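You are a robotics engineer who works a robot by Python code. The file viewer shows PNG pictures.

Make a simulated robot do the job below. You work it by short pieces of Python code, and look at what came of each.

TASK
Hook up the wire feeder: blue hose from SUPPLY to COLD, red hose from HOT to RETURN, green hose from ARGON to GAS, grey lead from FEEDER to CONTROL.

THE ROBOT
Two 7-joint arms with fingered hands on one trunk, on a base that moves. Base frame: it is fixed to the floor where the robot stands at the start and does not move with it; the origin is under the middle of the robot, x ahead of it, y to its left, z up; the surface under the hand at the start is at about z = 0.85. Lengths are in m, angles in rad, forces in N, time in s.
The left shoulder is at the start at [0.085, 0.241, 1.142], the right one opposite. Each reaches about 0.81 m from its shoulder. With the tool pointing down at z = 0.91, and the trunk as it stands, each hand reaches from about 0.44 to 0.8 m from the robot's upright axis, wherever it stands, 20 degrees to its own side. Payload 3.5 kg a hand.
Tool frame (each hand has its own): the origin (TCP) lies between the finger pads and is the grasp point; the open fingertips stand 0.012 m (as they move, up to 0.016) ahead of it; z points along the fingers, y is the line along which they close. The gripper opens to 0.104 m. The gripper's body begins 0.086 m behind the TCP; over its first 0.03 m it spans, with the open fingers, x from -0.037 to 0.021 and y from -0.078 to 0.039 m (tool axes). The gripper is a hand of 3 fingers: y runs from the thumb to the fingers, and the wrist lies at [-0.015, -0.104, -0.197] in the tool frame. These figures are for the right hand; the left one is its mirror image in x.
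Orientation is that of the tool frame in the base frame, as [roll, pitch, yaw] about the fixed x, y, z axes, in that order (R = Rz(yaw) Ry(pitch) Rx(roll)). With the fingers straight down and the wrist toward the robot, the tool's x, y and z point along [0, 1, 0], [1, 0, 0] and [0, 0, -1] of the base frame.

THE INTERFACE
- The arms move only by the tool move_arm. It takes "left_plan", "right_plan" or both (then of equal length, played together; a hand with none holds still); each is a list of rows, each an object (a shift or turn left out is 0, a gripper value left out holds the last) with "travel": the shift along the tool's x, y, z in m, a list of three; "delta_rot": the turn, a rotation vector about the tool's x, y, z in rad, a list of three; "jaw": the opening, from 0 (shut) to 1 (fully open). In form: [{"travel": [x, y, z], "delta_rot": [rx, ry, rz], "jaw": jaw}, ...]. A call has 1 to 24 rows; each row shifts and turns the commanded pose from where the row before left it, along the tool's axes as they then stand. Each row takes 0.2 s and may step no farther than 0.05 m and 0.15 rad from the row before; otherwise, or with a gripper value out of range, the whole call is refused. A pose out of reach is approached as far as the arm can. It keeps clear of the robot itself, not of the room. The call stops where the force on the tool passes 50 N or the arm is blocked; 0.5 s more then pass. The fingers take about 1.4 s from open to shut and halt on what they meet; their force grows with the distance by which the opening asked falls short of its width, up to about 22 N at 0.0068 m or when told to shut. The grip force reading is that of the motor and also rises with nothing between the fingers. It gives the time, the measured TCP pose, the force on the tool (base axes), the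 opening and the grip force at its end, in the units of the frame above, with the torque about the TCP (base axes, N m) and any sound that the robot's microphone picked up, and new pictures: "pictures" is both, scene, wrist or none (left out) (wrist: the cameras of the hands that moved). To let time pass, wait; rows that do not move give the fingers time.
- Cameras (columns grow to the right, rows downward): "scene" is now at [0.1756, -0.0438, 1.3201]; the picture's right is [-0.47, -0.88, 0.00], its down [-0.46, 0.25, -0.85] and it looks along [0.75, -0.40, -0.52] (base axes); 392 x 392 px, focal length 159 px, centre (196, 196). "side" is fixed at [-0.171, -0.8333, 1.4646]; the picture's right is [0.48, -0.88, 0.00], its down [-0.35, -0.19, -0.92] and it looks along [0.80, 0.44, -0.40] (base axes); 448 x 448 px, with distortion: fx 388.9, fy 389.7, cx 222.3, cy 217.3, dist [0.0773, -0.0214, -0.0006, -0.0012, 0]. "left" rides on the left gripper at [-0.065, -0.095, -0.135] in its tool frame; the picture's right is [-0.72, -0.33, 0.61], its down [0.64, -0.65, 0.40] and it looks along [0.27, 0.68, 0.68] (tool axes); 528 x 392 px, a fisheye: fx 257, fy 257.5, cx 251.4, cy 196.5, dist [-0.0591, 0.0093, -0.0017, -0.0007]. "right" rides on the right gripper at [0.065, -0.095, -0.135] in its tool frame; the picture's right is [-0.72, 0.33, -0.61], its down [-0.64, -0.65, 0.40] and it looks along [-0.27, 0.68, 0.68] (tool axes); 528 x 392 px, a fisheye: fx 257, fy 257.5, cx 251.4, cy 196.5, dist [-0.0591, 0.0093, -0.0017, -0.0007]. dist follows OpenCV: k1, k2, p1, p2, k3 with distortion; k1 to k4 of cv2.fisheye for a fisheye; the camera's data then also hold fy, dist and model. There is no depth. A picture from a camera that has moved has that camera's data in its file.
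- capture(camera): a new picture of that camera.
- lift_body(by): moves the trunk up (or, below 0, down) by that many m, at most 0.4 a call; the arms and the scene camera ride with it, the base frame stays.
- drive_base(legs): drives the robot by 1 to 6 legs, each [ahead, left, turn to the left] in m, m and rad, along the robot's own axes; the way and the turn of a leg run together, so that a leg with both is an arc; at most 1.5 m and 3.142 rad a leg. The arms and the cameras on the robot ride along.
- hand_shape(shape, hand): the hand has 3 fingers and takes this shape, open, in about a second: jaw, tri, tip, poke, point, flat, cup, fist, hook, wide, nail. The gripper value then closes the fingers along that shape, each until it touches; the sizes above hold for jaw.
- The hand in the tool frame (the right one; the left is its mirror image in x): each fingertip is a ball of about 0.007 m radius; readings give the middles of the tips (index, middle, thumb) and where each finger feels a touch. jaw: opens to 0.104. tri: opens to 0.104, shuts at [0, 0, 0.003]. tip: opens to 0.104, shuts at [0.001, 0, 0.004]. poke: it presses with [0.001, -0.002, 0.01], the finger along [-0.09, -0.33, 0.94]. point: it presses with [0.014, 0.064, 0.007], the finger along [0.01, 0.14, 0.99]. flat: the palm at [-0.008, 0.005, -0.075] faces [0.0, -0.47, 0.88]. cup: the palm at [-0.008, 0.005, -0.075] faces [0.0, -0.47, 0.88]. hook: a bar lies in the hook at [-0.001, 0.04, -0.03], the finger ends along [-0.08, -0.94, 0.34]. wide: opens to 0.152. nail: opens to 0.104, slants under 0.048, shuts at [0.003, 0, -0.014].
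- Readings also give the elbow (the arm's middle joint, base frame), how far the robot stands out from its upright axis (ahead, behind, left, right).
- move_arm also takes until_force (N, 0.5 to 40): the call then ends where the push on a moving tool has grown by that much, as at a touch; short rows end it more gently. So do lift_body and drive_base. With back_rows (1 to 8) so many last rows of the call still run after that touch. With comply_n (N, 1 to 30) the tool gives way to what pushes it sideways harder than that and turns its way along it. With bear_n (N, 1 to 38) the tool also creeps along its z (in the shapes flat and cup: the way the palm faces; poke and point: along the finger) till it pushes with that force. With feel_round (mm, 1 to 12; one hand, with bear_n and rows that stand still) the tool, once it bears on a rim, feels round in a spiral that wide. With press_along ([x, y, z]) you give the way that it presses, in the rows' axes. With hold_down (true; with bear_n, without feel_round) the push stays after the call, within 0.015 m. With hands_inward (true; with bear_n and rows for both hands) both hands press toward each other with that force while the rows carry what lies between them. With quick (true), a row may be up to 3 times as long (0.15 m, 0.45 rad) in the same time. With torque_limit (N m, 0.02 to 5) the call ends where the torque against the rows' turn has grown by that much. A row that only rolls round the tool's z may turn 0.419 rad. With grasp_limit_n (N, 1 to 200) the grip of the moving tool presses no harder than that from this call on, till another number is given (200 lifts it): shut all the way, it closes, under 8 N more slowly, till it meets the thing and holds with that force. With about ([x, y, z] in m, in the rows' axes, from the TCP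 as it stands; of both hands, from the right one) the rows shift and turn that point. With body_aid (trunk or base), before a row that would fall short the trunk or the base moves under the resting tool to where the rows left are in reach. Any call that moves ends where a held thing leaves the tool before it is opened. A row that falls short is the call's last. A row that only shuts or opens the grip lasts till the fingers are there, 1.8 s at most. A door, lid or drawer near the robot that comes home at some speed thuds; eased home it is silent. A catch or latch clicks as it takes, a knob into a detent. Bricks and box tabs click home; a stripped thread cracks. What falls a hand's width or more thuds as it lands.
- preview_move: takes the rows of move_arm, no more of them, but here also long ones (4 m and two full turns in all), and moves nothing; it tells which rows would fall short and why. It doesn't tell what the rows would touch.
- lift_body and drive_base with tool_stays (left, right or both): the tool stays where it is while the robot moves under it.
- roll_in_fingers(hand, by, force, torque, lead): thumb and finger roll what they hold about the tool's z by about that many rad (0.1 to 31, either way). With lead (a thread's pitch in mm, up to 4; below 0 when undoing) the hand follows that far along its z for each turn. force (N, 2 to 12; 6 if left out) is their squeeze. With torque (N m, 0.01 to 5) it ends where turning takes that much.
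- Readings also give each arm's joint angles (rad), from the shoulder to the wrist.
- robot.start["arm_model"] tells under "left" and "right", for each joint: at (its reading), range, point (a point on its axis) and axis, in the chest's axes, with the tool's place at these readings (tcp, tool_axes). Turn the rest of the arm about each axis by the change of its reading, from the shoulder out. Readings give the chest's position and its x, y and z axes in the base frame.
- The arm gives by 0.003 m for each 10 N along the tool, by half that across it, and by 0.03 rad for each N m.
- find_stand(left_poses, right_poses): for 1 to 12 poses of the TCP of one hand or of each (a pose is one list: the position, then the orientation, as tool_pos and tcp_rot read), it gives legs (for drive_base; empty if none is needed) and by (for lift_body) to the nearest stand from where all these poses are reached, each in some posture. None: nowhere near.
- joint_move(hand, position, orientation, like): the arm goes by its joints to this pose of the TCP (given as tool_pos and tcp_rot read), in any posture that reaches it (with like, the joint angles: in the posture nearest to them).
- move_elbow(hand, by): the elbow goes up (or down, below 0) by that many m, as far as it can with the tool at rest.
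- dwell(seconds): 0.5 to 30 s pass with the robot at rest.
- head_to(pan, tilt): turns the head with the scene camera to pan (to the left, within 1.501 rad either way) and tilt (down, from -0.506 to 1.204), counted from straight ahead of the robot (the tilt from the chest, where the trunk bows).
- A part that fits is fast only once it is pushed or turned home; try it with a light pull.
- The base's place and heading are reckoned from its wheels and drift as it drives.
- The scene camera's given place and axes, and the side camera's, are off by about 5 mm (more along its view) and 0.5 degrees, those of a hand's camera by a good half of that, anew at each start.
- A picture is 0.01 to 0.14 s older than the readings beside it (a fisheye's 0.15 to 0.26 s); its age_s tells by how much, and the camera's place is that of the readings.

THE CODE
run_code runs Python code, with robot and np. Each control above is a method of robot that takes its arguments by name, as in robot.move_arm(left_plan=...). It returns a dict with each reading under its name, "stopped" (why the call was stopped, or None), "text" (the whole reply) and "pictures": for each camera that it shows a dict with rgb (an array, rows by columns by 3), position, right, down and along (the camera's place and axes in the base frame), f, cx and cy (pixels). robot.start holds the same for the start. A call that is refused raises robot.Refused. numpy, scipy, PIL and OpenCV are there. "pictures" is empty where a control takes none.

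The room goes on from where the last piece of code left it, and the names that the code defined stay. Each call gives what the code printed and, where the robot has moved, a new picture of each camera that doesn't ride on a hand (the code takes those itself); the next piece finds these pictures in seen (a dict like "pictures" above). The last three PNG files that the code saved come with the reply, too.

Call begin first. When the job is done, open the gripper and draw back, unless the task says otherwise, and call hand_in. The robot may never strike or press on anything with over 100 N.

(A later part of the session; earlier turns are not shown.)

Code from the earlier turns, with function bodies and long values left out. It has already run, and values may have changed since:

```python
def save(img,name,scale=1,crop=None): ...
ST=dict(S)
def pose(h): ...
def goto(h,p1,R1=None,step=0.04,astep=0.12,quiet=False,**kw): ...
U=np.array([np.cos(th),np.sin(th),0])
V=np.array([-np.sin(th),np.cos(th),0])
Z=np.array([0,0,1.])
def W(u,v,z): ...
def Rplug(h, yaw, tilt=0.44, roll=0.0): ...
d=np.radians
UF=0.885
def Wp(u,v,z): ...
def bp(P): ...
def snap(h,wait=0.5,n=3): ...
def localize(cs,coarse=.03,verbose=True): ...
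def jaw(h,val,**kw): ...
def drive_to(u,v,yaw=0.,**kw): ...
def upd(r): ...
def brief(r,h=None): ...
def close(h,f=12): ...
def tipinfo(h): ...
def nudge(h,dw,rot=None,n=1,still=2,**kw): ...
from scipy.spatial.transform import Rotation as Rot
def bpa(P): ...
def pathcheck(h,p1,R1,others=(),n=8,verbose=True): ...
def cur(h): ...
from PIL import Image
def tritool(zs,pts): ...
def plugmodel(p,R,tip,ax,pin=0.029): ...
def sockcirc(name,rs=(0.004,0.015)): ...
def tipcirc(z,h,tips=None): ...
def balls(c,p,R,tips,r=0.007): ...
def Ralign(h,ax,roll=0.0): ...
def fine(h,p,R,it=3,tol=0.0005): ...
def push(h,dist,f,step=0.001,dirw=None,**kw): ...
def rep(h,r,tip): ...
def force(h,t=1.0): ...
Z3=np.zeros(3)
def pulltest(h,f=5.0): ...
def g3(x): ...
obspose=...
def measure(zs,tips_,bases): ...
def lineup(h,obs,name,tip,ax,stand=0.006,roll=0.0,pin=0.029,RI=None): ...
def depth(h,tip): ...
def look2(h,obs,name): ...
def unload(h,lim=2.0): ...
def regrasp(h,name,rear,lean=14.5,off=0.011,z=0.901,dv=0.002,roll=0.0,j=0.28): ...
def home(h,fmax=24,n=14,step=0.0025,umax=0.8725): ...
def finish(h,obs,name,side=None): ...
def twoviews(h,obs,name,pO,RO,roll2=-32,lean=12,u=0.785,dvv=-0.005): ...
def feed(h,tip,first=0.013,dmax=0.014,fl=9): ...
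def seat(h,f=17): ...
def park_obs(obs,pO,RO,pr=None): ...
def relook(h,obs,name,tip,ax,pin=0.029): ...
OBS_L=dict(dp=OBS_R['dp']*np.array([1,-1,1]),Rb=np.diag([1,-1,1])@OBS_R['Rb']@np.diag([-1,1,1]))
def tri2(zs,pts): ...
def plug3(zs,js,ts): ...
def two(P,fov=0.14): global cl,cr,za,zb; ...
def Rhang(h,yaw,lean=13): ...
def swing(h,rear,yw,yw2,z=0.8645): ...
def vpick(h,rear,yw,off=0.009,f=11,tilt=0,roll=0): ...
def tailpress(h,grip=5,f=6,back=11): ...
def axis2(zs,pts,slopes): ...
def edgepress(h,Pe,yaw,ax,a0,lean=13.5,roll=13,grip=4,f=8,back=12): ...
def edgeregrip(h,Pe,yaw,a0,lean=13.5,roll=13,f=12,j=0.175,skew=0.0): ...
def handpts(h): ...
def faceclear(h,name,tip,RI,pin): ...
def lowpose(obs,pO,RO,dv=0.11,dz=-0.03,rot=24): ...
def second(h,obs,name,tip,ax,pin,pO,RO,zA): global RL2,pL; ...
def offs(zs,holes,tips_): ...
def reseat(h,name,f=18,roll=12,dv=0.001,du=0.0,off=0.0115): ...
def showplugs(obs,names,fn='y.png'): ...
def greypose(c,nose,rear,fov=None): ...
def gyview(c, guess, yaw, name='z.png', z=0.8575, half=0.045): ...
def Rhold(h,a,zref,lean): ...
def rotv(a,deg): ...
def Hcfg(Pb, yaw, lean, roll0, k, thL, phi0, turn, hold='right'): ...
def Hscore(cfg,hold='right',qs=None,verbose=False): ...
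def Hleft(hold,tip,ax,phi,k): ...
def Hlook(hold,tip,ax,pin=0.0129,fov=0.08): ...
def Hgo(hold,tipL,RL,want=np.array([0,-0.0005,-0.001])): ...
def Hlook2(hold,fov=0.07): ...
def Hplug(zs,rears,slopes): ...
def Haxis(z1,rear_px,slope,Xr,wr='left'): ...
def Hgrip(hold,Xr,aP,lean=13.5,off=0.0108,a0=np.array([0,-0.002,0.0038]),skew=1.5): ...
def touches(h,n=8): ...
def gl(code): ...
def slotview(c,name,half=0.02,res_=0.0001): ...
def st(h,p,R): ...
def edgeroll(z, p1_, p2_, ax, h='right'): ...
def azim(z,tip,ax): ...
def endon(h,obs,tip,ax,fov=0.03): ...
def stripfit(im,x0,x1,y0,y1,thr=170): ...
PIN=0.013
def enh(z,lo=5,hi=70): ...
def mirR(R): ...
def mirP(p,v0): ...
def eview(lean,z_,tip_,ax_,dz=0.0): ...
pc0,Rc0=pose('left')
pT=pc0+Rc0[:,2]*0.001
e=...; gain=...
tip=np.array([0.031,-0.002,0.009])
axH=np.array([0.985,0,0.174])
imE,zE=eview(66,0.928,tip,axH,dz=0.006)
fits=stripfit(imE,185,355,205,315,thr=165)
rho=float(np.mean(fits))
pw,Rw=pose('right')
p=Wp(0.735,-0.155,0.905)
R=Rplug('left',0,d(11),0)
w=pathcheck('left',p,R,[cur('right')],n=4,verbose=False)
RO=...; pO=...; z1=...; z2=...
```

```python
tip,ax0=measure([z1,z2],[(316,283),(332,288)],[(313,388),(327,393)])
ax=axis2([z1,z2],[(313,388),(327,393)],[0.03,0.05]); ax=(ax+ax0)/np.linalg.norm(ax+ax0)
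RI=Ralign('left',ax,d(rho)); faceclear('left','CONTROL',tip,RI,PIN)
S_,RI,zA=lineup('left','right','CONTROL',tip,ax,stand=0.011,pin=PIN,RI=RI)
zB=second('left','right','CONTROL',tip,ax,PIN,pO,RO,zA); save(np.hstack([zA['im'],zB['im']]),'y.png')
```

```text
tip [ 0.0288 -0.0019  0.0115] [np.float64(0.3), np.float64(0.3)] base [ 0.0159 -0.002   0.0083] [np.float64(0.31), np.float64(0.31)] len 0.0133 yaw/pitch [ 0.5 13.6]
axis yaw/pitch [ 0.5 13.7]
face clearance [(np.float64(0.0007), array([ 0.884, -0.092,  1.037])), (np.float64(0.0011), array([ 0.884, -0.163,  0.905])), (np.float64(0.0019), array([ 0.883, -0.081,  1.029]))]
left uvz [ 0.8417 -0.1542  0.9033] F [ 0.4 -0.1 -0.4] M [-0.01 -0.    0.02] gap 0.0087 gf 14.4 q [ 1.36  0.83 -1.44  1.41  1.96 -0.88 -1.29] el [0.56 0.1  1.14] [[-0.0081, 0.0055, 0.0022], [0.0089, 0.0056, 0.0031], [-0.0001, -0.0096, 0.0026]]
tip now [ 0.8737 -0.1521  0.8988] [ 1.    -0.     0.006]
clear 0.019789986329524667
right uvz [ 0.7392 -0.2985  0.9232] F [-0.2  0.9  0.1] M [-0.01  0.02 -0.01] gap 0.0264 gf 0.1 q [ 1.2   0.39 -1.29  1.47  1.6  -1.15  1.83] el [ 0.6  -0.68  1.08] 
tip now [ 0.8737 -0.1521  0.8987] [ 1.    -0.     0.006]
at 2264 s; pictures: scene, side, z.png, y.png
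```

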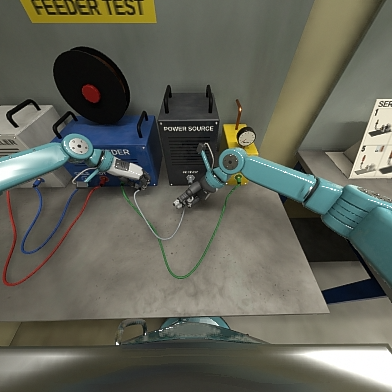

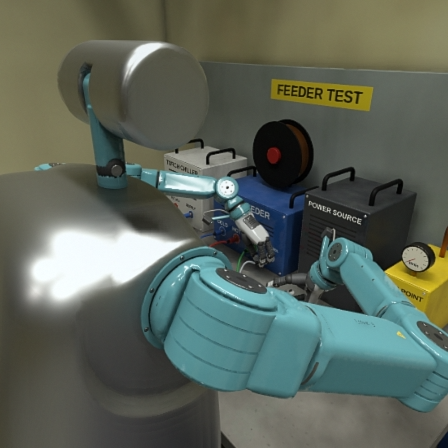

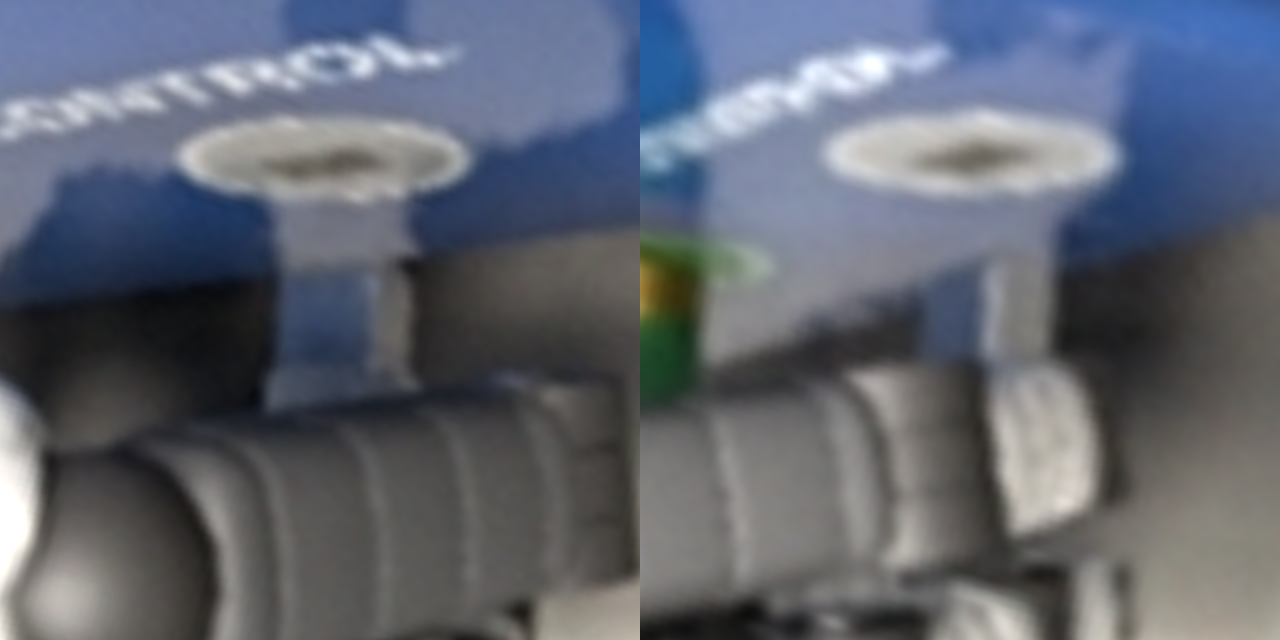

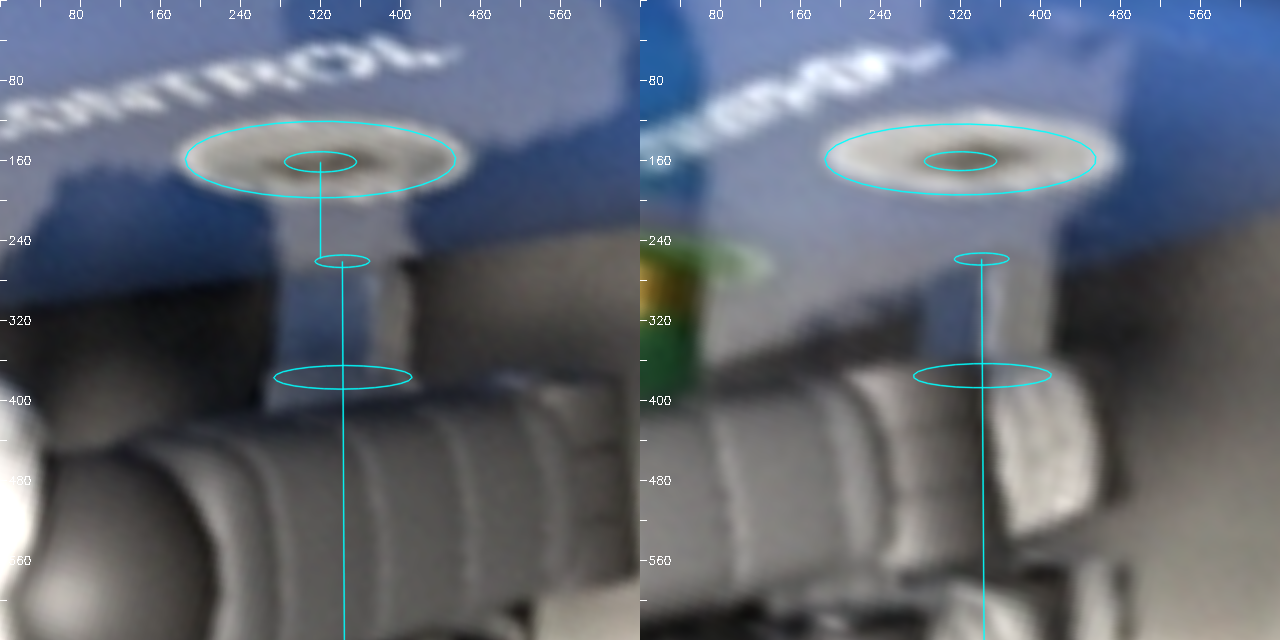

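```python
x,gap=offs([zA,zB],[(324,160),(332,155)],[(345,262),(348,260)])
x=0.6*x+0.4*np.array([-0.0023,-0.001])
p,R=pose('left'); pT=p-V*x[0]-Z*x[1]+U*0.006
goto('left',pT-U*0.008,RI,step=0.004,quiet=True); goto('left',pT,RI,step=0.002,until_force=2); print(bp(pT))
zB=relook('left','right','CONTROL',tip,ax,PIN)
goto('right',pO,RO,step=0.025,astep=0.1,quiet=True)
zA=relook('left','right','CONTROL',tip,ax,PIN)
save(np.hstack([zA['raw'],zB['raw']]),'z.png'); save(np.hstack([zA['im'],zB['im']]),'y.png')
```

```text
hole [ 0.886  -0.1492  0.8977] 0.2 tip-hole [-0.0122 -0.0025 -0.0002] 0.0 lateral [-0.0025 -0.0003]
left uvz [ 0.8474 -0.1516  0.9046] F [ 0.5 -0.2  0. ] M [-0.01  0.06  0.05] gap 0.0087 gf 14.5 q [ 1.37  0.82 -1.44  1.38  1.96 -0.9  -1.3 ] el [0.57 0.09 1.14] [[-0.0077, 0.005, 0.0025], [0.0095, 0.006, 0.0044], [-0.0004, -0.01, 0.0027]]
[ 0.848  -0.1515  0.9039]
tip now [ 0.8784 -0.1498  0.8992] [ 1.    -0.001 -0.003]
tip now [ 0.8789 -0.1496  0.8992] [ 1.    -0.    -0.003]
at 2269 s; pictures: scene, side, z.png, y.png
```

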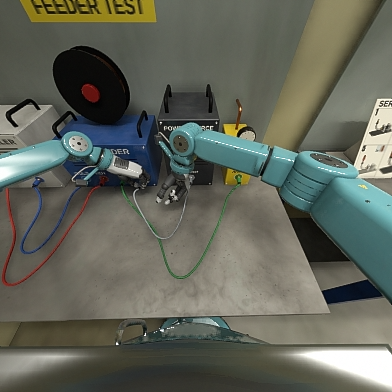

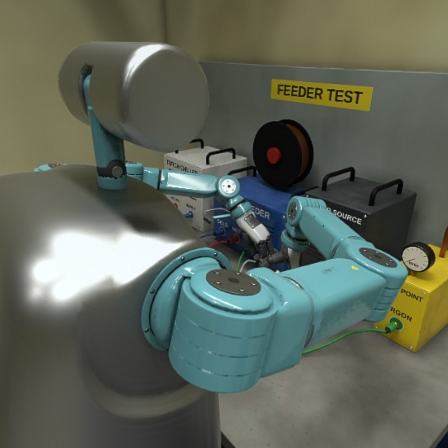

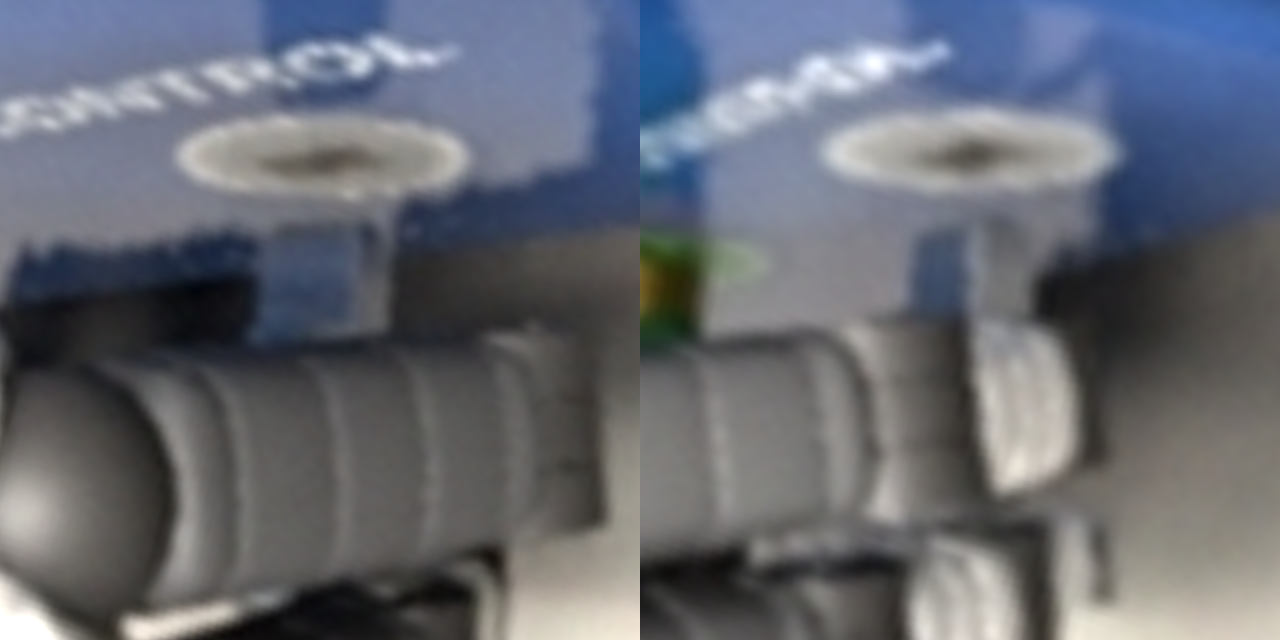

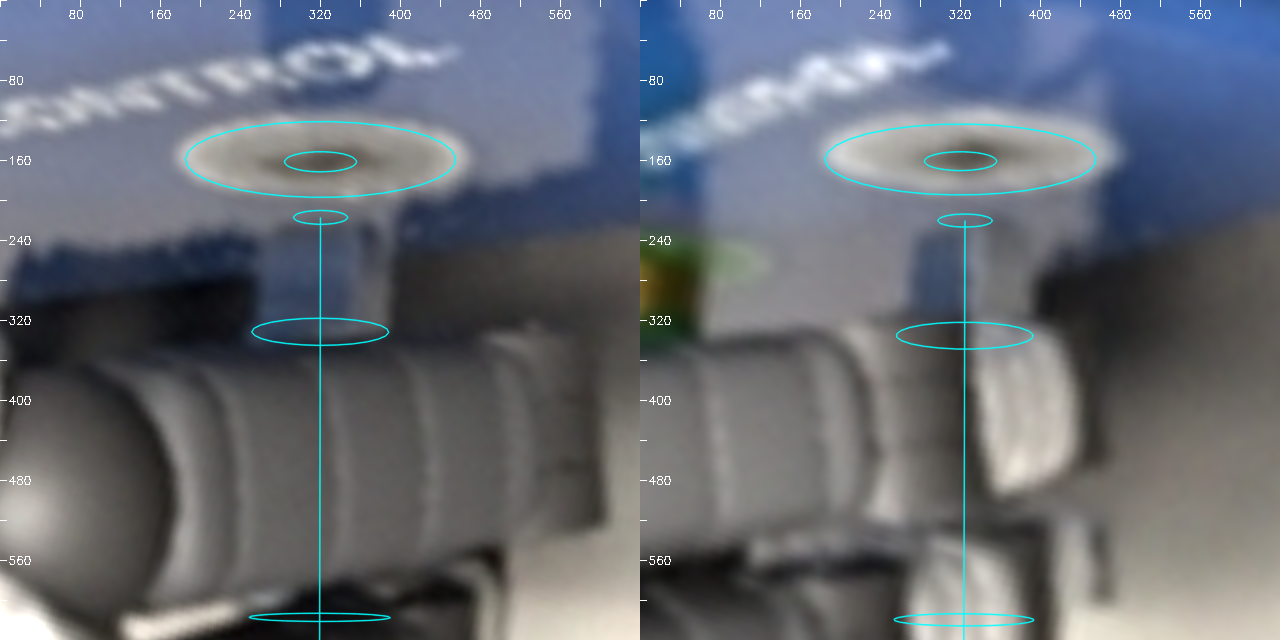

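```python
r=push('left',0.0105,3,step=0.001,dirw=U+V*0.02); rep('left',r,tip)
p,R=pose('left'); dep=bp(p+R@tip)[0]-UF; print('depth',dep)
if dep>0.0018:
    close('left',18); sn=home('left',fmax=10,n=4,step=0.002,umax=0.862)
zA=relook('left','right','CONTROL',tip,ax,PIN)
```

```text
tip [ 0.8878 -0.1499  0.9004] F [-0.9  1.2 -0.8] M [-0.01 -0.01  0.02] gap 0.0092 gf 13.8 [[-0.0079, 0.0041, 0.0032], [0.008, 0.0064, 0.0038], [0.0003, -0.0096, 0.003]] | stop: None | heard: None
depth 0.0027966283058620256
left uvz [ 0.857  -0.1519  0.905 ] F [-0.2 -0.1  0.1] M [-0.    0.01  0.04] gap 0.0086 gf 18.5 q [ 1.39  0.79 -1.47  1.32  2.01 -0.9  -1.34] el [0.58 0.09 1.14] [[-0.0075, 0.0064, 0.0033], [0.0082, 0.0065, 0.0038], [-0.0002, -0.01, 0.003]]
 tip [ 0.8571 -0.1524  0.9053] F [-2.8  0.5 -0.3] M [ 0.01  0.01 -0.01] gap 0.0084 gf 18.0 [[-0.0072, 0.0064, 0.0027], [0.008, 0.0054, 0.0035], [-0.0002, -0.0101, 0.0027]] | stop: None | heard: None
 tip [ 0.8597 -0.1527  0.9052] F [-5.7  0.3 -1.4] M [0.   0.05 0.02] gap 0.0079 gf 18.2 [[-0.007, 0.0057, 0.0028], [0.008, 0.006, 0.0038], [0.0002, -0.0098, 0.0025]] | stop: None | heard: None
 tip [ 0.8608 -0.1517  0.9056] F [-5.   1.  -1.3] M [-0.01 -0.01  0.03] gap 0.0083 gf 18.0 [[-0.0069, 0.0071, 0.0032], [0.0082, 0.0061, 0.0033], [0.0003, -0.0106, 0.0032]] | stop: None | heard: None
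 tip [ 0.8627 -0.1521  0.9051] F [-8.1  0.7  0.3] M [0.01 0.01 0.01] gap 0.0084 gf 18.1 [[-0.0069, 0.0057, 0.0028], [0.0081, 0.0066, 0.0036], [0.0009, -0.0108, 0.0025]] | stop: None | heard: None
tip now [ 0.8944 -0.1489  0.8995] [ 1.    -0.001 -0.005]
at 2278 s; pictures: scene, side, z.png
```

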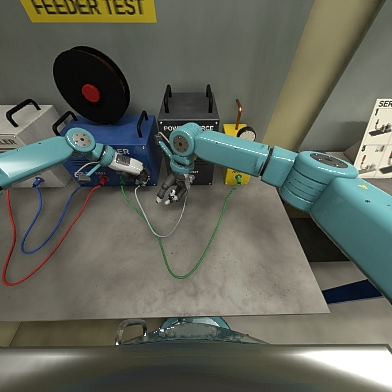

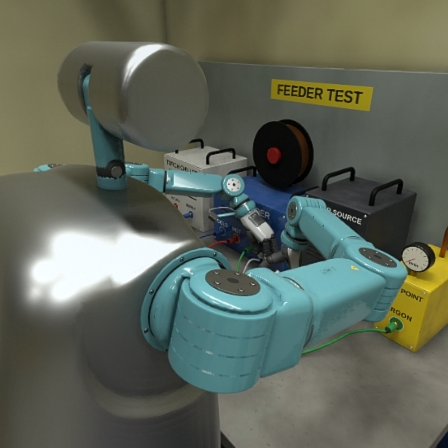

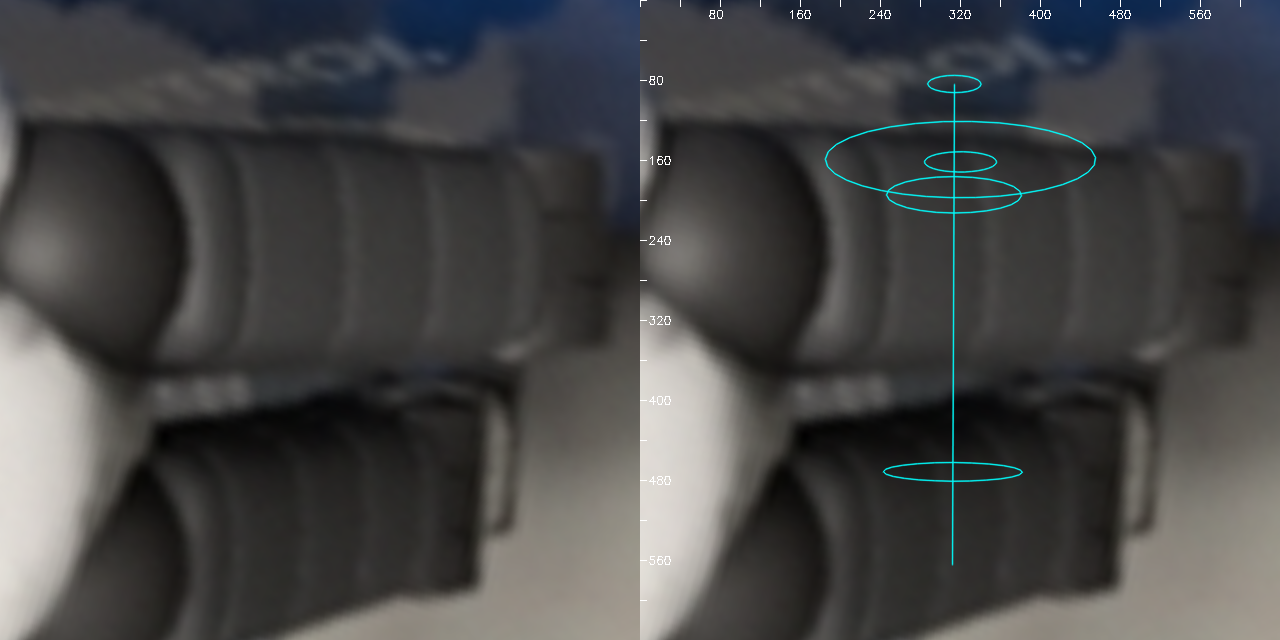

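```python
unload('left'); pA,RA=pose('left'); print(bp(pA))
jaw('left',0.24)
RB=Rot.from_rotvec(-V*d(1.5)).as_matrix()@RA; print('lean',np.degrees(np.arcsin(RA[:,2]@U)),np.degrees(np.arcsin(RB[:,2]@U)))
pB=Wp(bp(pA)[0]-0.003,bp(pA)[1],0.9042)
goto('left',pB-U*0.004,RB,step=0.003,quiet=True); goto('left',pB,RB,step=0.002,quiet=True); print(bp(pose('left')[0]),bp(pB))
close('left',8); touches('left',4)
za,zb=look2('left','right','CONTROL')
```

```text
[ 0.862  -0.1512  0.904 ]
lean 13.484304738047785 14.980477448123642
[ 0.8599 -0.1507  0.9032] [ 0.859  -0.1512  0.9042]
left uvz [ 0.8597 -0.1509  0.9029] F [-0.   0.5 -0.2] M [-0.04 -0.01  0.  ] gap 0.0104 gf 7.8 q [ 1.38  0.79 -1.45  1.33  1.99 -0.88 -1.35] el [0.57 0.09 1.14] [[-0.0084, 0.0069, 0.0027], [0.0085, 0.0071, 0.0043], [0.0002, -0.0084, 0.0018]]
tips [[-0.0085, 0.0108, 0.0029], [0.0093, 0.0122, 0.0042], [0.0004, -0.014, 0.0023]]
touch-tip [[0.0007, -0.0041, -0.0009], [-0.0007, -0.0049, -0.0001], [-0.0005, 0.0052, -0.0004]]
at 2287 s; pictures: scene, side, z.png
```

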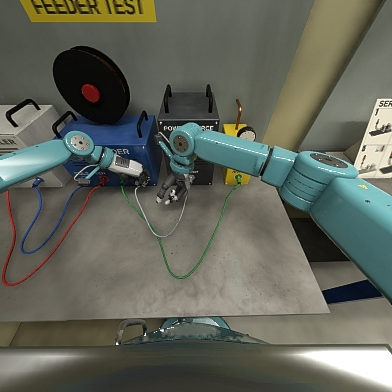

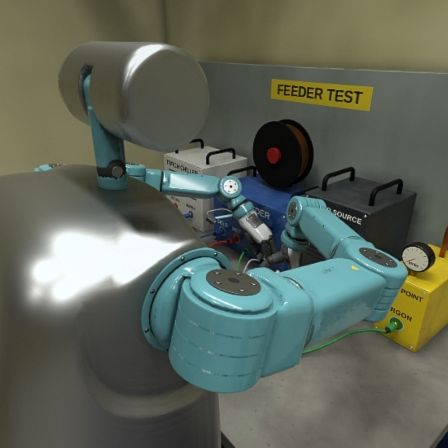

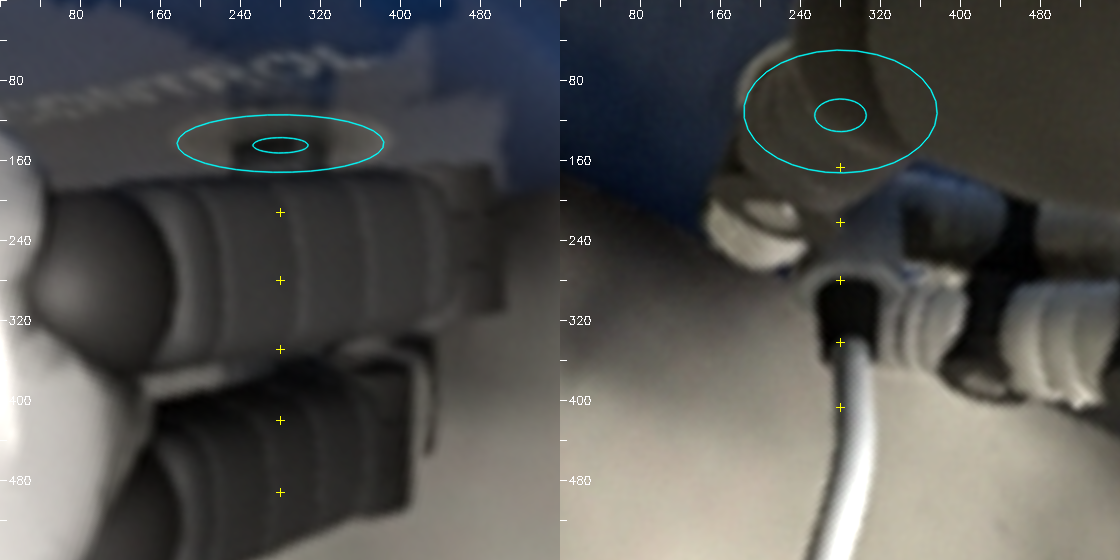

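```python
close('left',22); ST.pop('heard',None)
seat('left',f=16)
za,zb=look2('left','right','CONTROL'); tipinfo('left')
```

```text
left uvz [ 0.8594 -0.1507  0.9028] F [-1.7  0.   0. ] M [-0.02 -0.04 -0.02] gap 0.009 gf 21.7 q [ 1.38  0.8  -1.45  1.33  1.99 -0.88 -1.35] el [0.57 0.09 1.14] [[-0.0083, 0.007, 0.0021], [0.0092, 0.0069, 0.0042], [0.0014, -0.008, 0.0019]]
 tip [ 0.8599 -0.1507  0.9031] F [-7.1  0.  -0.2] M [ 0.   -0.01 -0.01] gap 0.009 gf 22.0 [[-0.0074, 0.0063, 0.0026], [0.009, 0.0067, 0.004], [0.0003, -0.0077, 0.0018]] | stop: None | heard: None
 tip [ 0.8602 -0.151   0.9032] F [-7.6  0.7  0.4] M [ 0.03  0.01 -0.02] gap 0.009 gf 22.3 [[-0.0076, 0.0064, 0.0018], [0.0088, 0.0073, 0.0046], [0.0, -0.0082, 0.0013]] | stop: None | heard: None
 tip [ 0.8599 -0.1518  0.9017] F [-10.3   0.3   0.3] M [ 0.   -0.01  0.  ] gap 0.009 gf 21.4 [[-0.0081, 0.0069, 0.002], [0.0085, 0.007, 0.004], [-0.0002, -0.0078, 0.002]] | stop: None | heard: None
 tip [ 0.8623 -0.1519  0.903 ] F [-11.7  -0.8  -1. ] M [-0.01 -0.06  0.  ] gap 0.0085 gf 21.9 [[-0.0088, 0.0079, 0.0013], [0.0093, 0.0065, 0.0041], [0.0003, -0.0075, 0.0015]] | stop: None | heard: None
 tip [ 0.8629 -0.1524  0.9021] F [-13.2  -0.9   0.1] M [ 0.02 -0.06  0.01] gap 0.0086 gf 22.3 [[-0.0103, 0.0079, 0.0018], [0.0086, 0.0065, 0.004], [-0.0007, -0.0083, 0.0019]] | stop: None | heard: None
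 tip [ 0.8632 -0.1526  0.9019] F [-15.2   0.3  -0.2] M [-0.    0.03  0.04] gap 0.0094 gf 22.0 [[-0.0104, 0.007, 0.0006], [0.0092, 0.0066, 0.0037], [-0.0014, -0.0084, 0.0022]] | stop: None | heard: None
 tip [ 0.8662 -0.1509  0.9017] F [-11.4   0.   -1.4] M [0.   0.   0.03] gap 0.0089 gf 22.6 [[-0.0087, 0.0066, 0.0013], [0.0093, 0.006, 0.0033], [-0.0002, -0.0083, 0.0026]] | stop: None | heard: snap
 tip [ 0.8675 -0.1517  0.9018] F [-17.    0.5  -0.7] M [ 0.01 -0.04  0.03] gap 0.0089 gf 22.1 [[-0.0097, 0.0066, 0.0016], [0.0094, 0.0073, 0.0041], [-0.0003, -0.0084, 0.0021]] | stop: None | heard: None
  tips [[-0.0101, 0.0097, 0.0036], [0.0087, 0.0109, 0.0037], [-0.0012, -0.0138, 0.003]]
at 2298 s; pictures: scene, side, z.png
```

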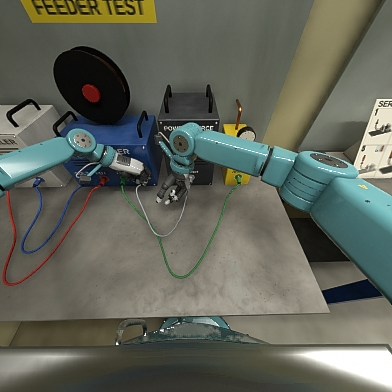

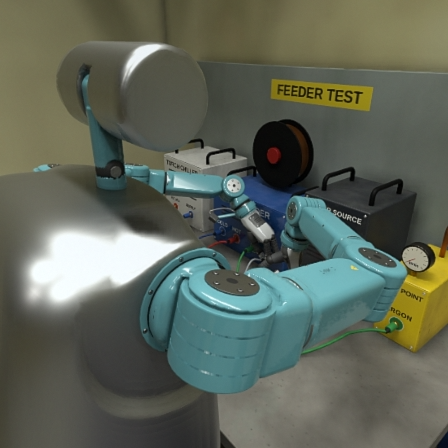

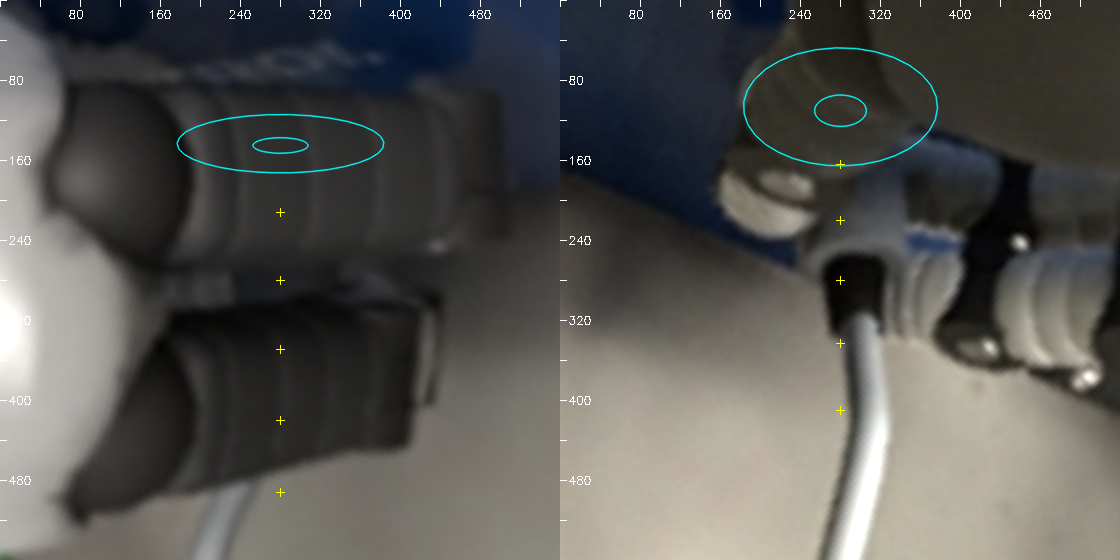

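```python
r=push('left',0.001,3,step=0.001); rep('left',r,Z3)
unload('left'); finish('left','right','CONTROL'); showplugs('right',['GAS','CONTROL'])
```

```text
tip [ 0.8665 -0.1521  0.9023] F [-6.4 -0.4  0.9] M [ 0.02 -0.06 -0.08] gap 0.009 gf 22.1 [[-0.008, 0.0063, 0.0023], [0.0101, 0.0075, 0.0037], [-0.0008, -0.008, 0.0021]] | stop: stopped in row 3 (left hand): the force on the tool changed by as much as was asked; the commanded pose now lies on the row's line, as far along as the tool got | heard: None
  pull [-0.0002  0.0003  0.0001] [ 2.2 -2.   1.5] None
  pull [-0.0004  0.0002  0.0002] [ 2.1 -0.   1. ] None
  pull [-0.0005  0.0002  0.0002] [2.9 0.1 0. ] None
  pull [-0.0006  0.0003  0.0003] [ 4.9 -1.9  0.3] None
 held at [ 4.8 -0.2  0.1] [-0.0006  0.0003  0.0003]
 relaxed [ 3.3 -1.4  0.7]
left uvz [ 0.7845 -0.132   0.9901] F [-0.2  0.   0. ] M [ 0.02 -0.01 -0.01] gap 0.03 gf 0.2 q [ 1.49  1.08 -1.41  1.78  1.93 -0.95 -1.08] el [0.52 0.15 1.18]
at 2311 s; pictures: scene, side, z.png, y.png
```

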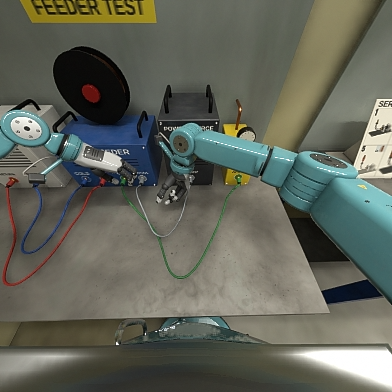

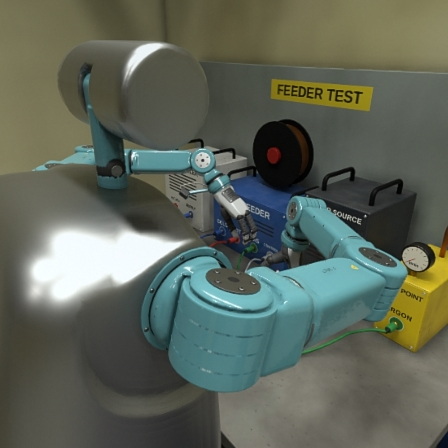

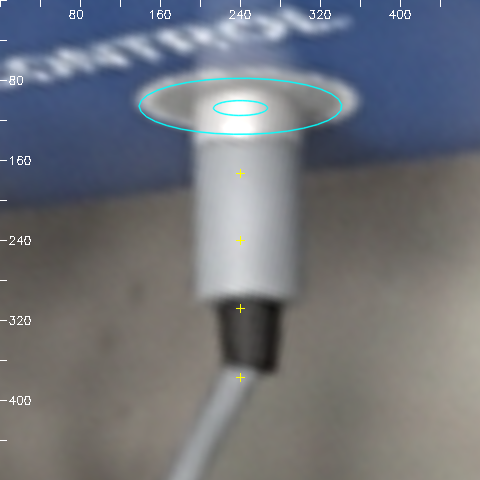

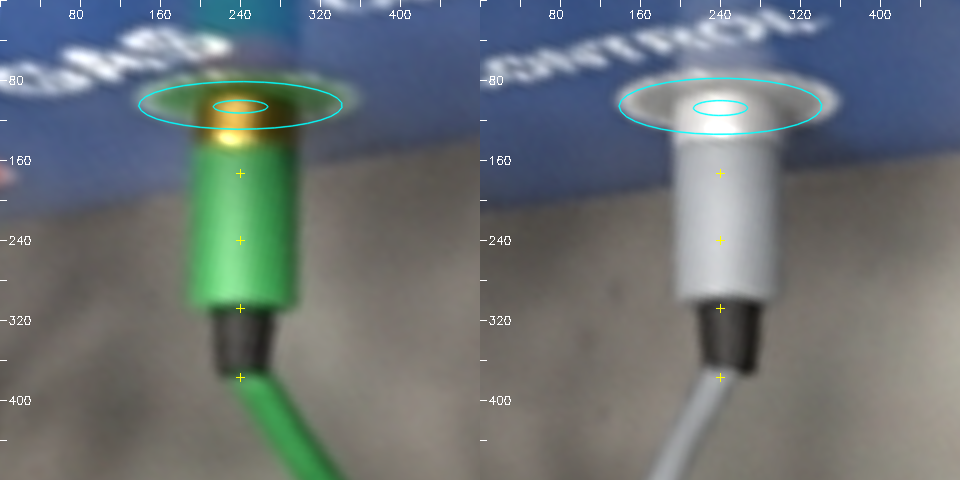

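```python
goto('right',pO+W(-0.04,-0.03,0.10),RO,quiet=True)
for p,R in ((Wp(0.70,-0.48,1.06),Rplug('right',d(-80),d(8),0)),(Wp(0.70,-0.64,1.08),Rplug('right',d(-45),d(10),0))):
    w=pathcheck('right',p,R,[cur('left')],n=4,verbose=False); assert w>0.02,w
    goto('right',p,R,quiet=True)
brief(None,'right')
pA_,RA_=obspose('FEEDER',OBS_L); pA_=pA_+W(0,-0.05,0.02)
for p,R in ((Wp(0.72,-0.17,1.02),Rplug('left',d(60),d(10),0)),(pA_+W(-0.02,0.03,0.06),RA_),(pA_,RA_)):
    w=pathcheck('left',p,R,[cur('right')],n=4,verbose=False); assert w>0.02,w
    goto('left',p,R,quiet=True)
showplugs('left',['FEEDER'],'a.png'); imF=np.array(Image.open('a.png'))
pA2,_=obspose('ARGON',OBS_L); pA2=pA2+W(0,0,0.015)
w=pathcheck('left',pA2,RA_,[cur('right')],n=3); assert w>0.02,w
goto('left',pA2,RA_); showplugs('left',['ARGON'],'a.png'); save(np.hstack([imF,np.array(Image.open('a.png'))]),'a.png')
```

```text
right uvz [ 0.6979 -0.6436  1.0762] F [0.5 0.3 0. ] M [-0.02 -0.05 -0.01] gap 0.0264 gf 0.0 q [ 1.76  1.45 -1.4   2.24  1.57 -1.1  -0.02] el [ 0.4  -0.88  1.22] 
0.33 [ 0.751 -0.335  0.943] e 0.000 m 0.53 rc 0.022 pc 0.242 [ 1.45  0.4  -1.41  1.5   1.55 -1.47  2.05] [ 0.63 -0.02  1.14]
0.67 [ 0.751 -0.382  0.942] e 0.000 m 0.55 rc 0.022 pc 0.198 [ 1.45  0.27 -1.42  1.4   1.54 -1.46  2.09] [ 0.64 -0.06  1.14]
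1.00 [ 0.75 -0.43  0.94] e 0.000 m 0.52 rc 0.023 pc 0.156 [ 1.46  0.12 -1.43  1.27  1.52 -1.45  2.1 ] [ 0.64 -0.1   1.14]
left uvz [ 0.7489 -0.4305  0.9398] F [-0.4 -0.3  0.2] M [ 0.01 -0.02  0.01] gap 0.0301 gf 0.1 q [ 1.48  0.12 -1.46  1.28  1.54 -1.44  2.12] el [ 0.65 -0.1   1.15]
at 2326 s; pictures: scene, side, a.png
```

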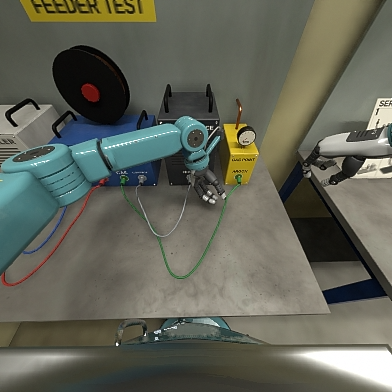

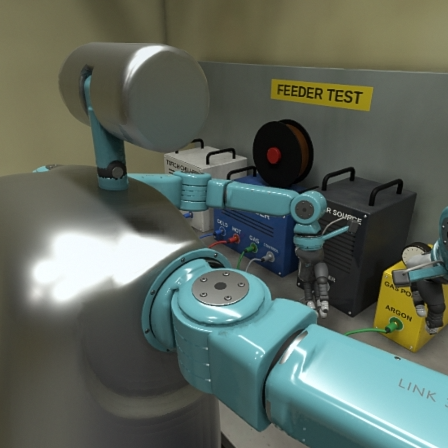

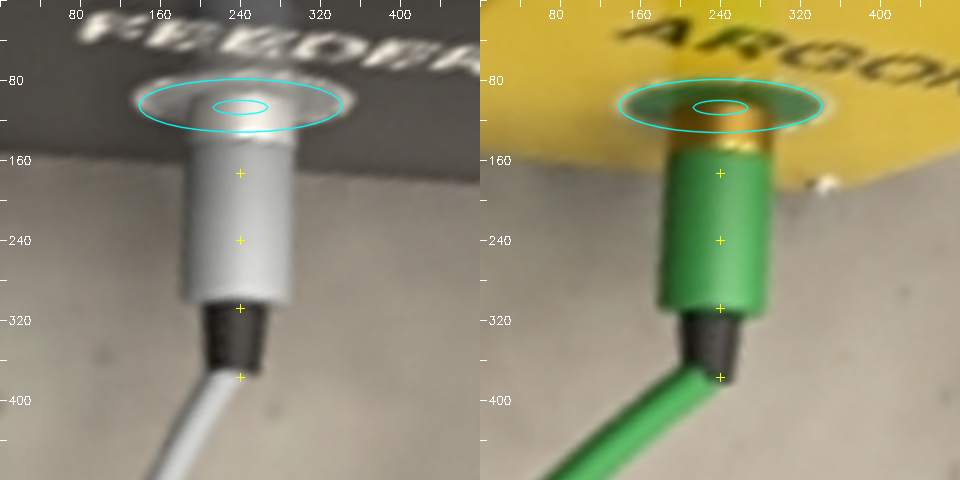

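```python
pl,Rl=pose('left'); goto('left',pl+W(-0.04,0.05,0.09),Rl,quiet=True)
for p,R in ((Wp(0.70,-0.22,1.05),Rplug('left',d(75),d(10),0)),(Wp(0.71,-0.12,1.04),Rplug('left',d(30),d(14),0))):
    w=pathcheck('left',p,R,[cur('right')],n=4,verbose=False); assert w>0.02,w
    goto('left',p,R,quiet=True)
drive_to(0.24,0.12)
ims=[]
for names,v_ in ((['RETURN','SUPPLY'],0.25),(['COLD','HOT'],-0.02)):
    if v_<0: 
        goto('left',Wp(0.68,0.30,1.02),Rplug('left',d(30),d(14),0),quiet=True); drive_to(0.24,-0.10)
    pA_,RA_=obspose('SUPPLY',OBS_L); pA_=Wp(0.735,v_+0.12,0.965)
    for p,R in ((Wp(0.70,v_+0.12,1.04),Rplug('left',d(80),d(10),0)),(pA_,RA_)):
        w=pathcheck('left',p,R,[cur('right')],n=4,verbose=False); assert w>0.02,w
        goto('left',p,R,quiet=True)
    cl=snap('left'); localize([cl],verbose=False); showplugs('left',names,'a.png'); ims.append(np.array(Image.open('a.png')))
    goto('left',Wp(0.69,v_+0.12,1.04),Rplug('left',d(80),d(10),0),quiet=True)
save(np.vstack(ims),'a.png'); brief(None)
```

```text
left uvz [0.6801 0.3428 1.0398] F [-0.2  0.2  0.1] M [-0.03 -0.01 -0.01] gap 0.0301 gf 0.0 q [ 1.76  1.3  -1.54  2.32  1.42 -0.98 -0.02] el [0.44 0.64 1.22] 
right uvz [ 0.6612 -0.1825  1.0786] F [-0.8 -0.3 -0.1] M [ 0.01 -0.02  0.02] gap 0.0264 gf 0.1 q [ 1.77  1.44 -1.39  2.25  1.57 -1.11 -0.02] el [ 0.36 -0.41  1.22] 
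base [ 0.2527  0.1279 -0.0318]
localize: too few 0
left uvz [0.6613 0.0878 1.0178] F [ 0.6 -0.8  0.3] M [-0.03 -0.03 -0.03] gap 0.0301 gf 0.0 q [ 1.72  1.16 -1.57  2.34  1.24 -0.99  0.2 ] el [0.45 0.4  1.21] 
right uvz [ 0.6591 -0.3939  1.0774] F [0.4 1.2 0.5] M [-0.    0.01  0.  ] gap 0.0264 gf 0.0 q [ 1.78  1.44 -1.4   2.25  1.57 -1.11 -0.02] el [ 0.37 -0.64  1.21] 
base [ 0.2342 -0.1017 -0.0048]
localize: too few 0
left uvz [0.6879 0.0991 1.0404] F [ 0.3  0.6 -0.1] M [-0.   -0.02 -0.01] gap 0.0301 gf 0.1 q [ 1.77  0.93 -1.52  2.31  1.01 -1.52  1.14] el [0.5  0.37 1.22] 
right uvz [ 0.6589 -0.394   1.0774] F [-0.1 -0.1 -0.1] M [0.01 0.01 0.  ] gap 0.0264 gf 0.0 q [ 1.78  1.44 -1.4   2.25  1.58 -1.12 -0.02] el [ 0.36 -0.63  1.22]
at 2357 s; pictures: scene, side, a.png
```

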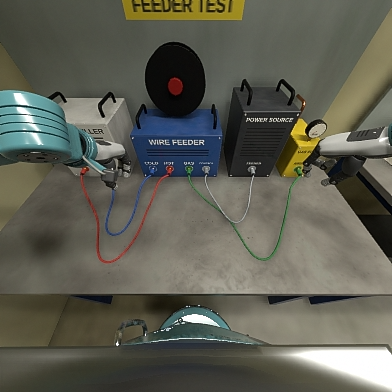

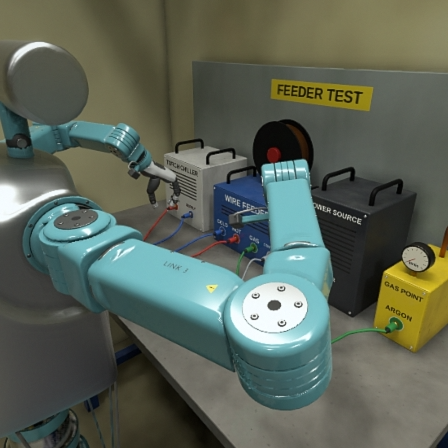

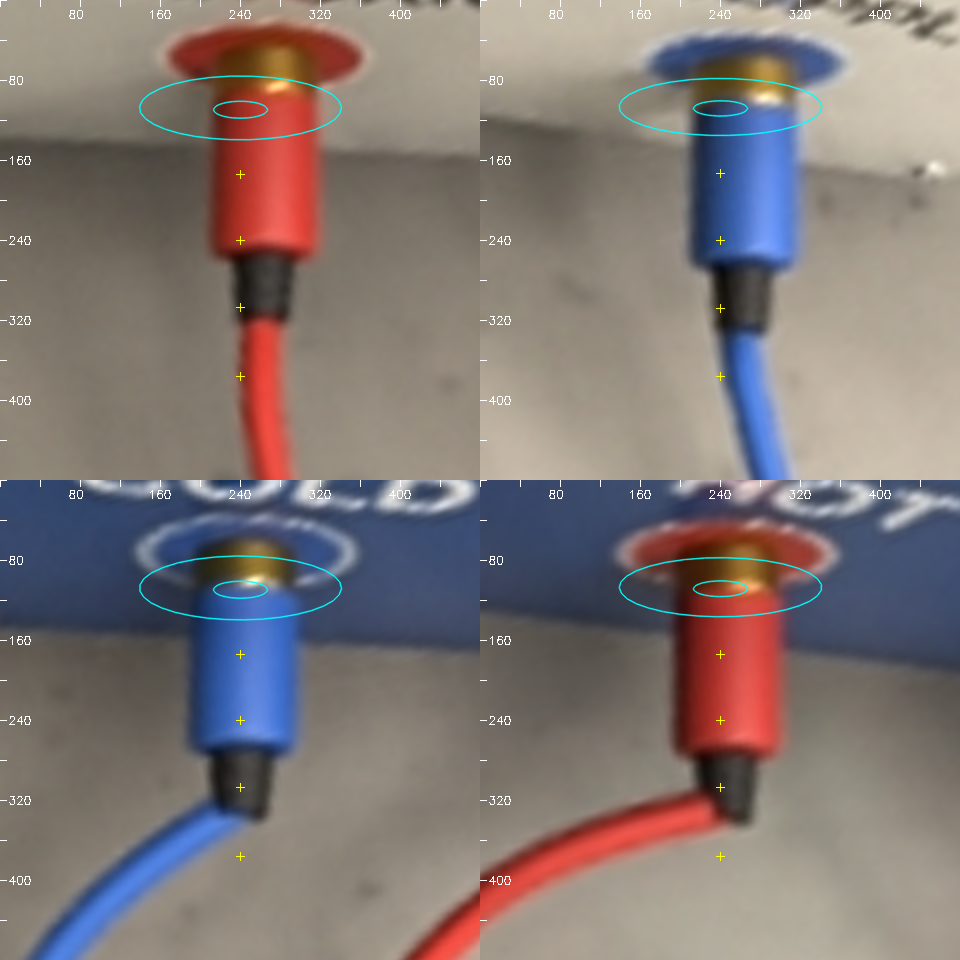

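```python
goto('left',Wp(0.68,0.16,1.08),Rplug('left',d(55),d(10),0),quiet=True)
drive_to(-0.05,-0.10)
upd(robot.hand_shape(shape='jaw',hand='left')); upd(robot.hand_shape(shape='jaw',hand='right'))
jaw('left',1.0); jaw('right',1.0)
r=upd(robot.dwell(seconds=3)); brief(r)
upd(robot.head_to(pan=0.0,tilt=0.65))
cs=snap('scene',0,4); save(cs['rgb'],'b.png',4,crop=(70,110,320,270))
```

```text
left uvz [0.4033 0.16   1.0804] F [ 0.6 -0.3  0.9] M [-0.    0.01 -0.02] gap 0.0301 gf 0.0 q [ 1.8   1.26 -1.42  2.26  1.37 -1.21  0.38] el [0.14 0.42 1.22] 
right uvz [ 0.3771 -0.3946  1.0776] F [0.5 1.1 0.5] M [0. 0. 0.] gap 0.0264 gf 0.1 q [ 1.78  1.44 -1.4   2.25  1.58 -1.12 -0.02] el [ 0.08 -0.63  1.21] 
base [-0.0486 -0.0941 -0.0008]
left uvz [0.4033 0.1599 1.0801] F [ 0.  -0.1  0.1] M [-0.    0.01 -0.03] gap 0.0981 gf 0.1 q [ 1.8   1.26 -1.42  2.26  1.37 -1.21  0.38] el [0.14 0.42 1.22] 
right uvz [ 0.3771 -0.3946  1.0773] F [0. 0. 0.] M [ 0.   -0.01  0.02] gap 0.0975 gf 0.0 q [ 1.78  1.44 -1.4   2.25  1.58 -1.12 -0.02] el [ 0.08 -0.64  1.21]
at 2367 s; pictures: scene, side, b.png
```

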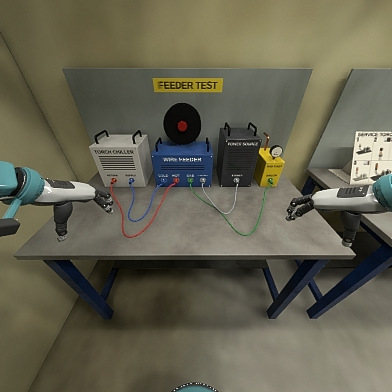

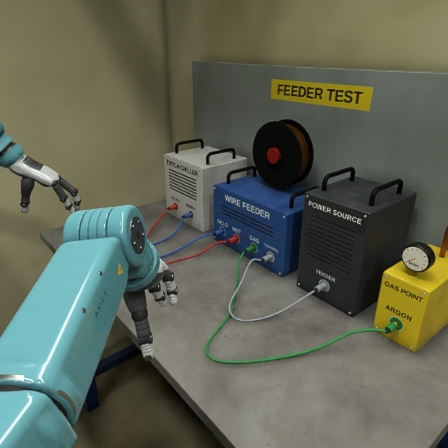

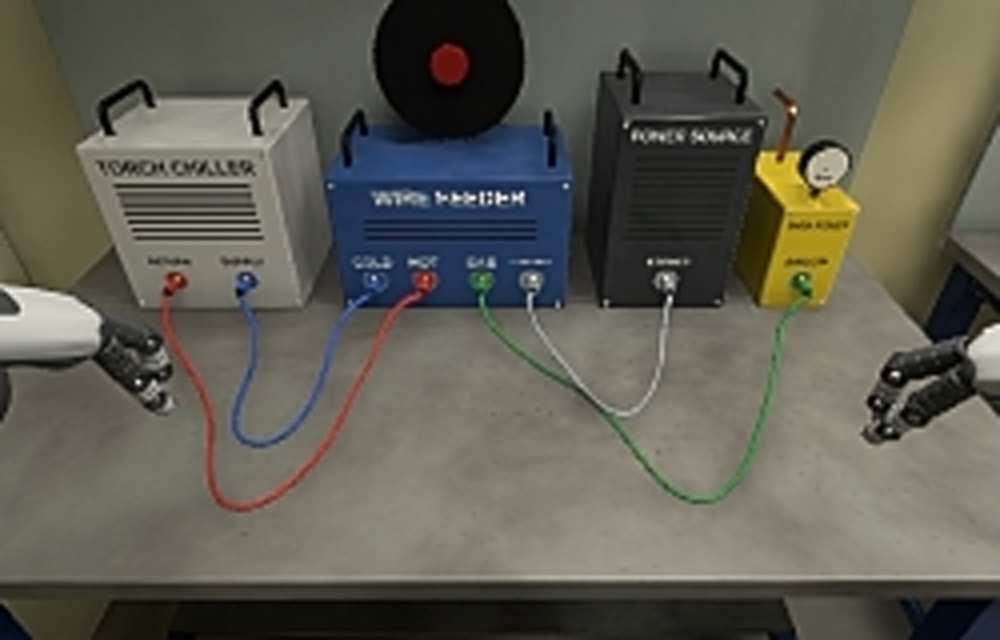

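Request:
hand_in()

```text
Handed in.
```

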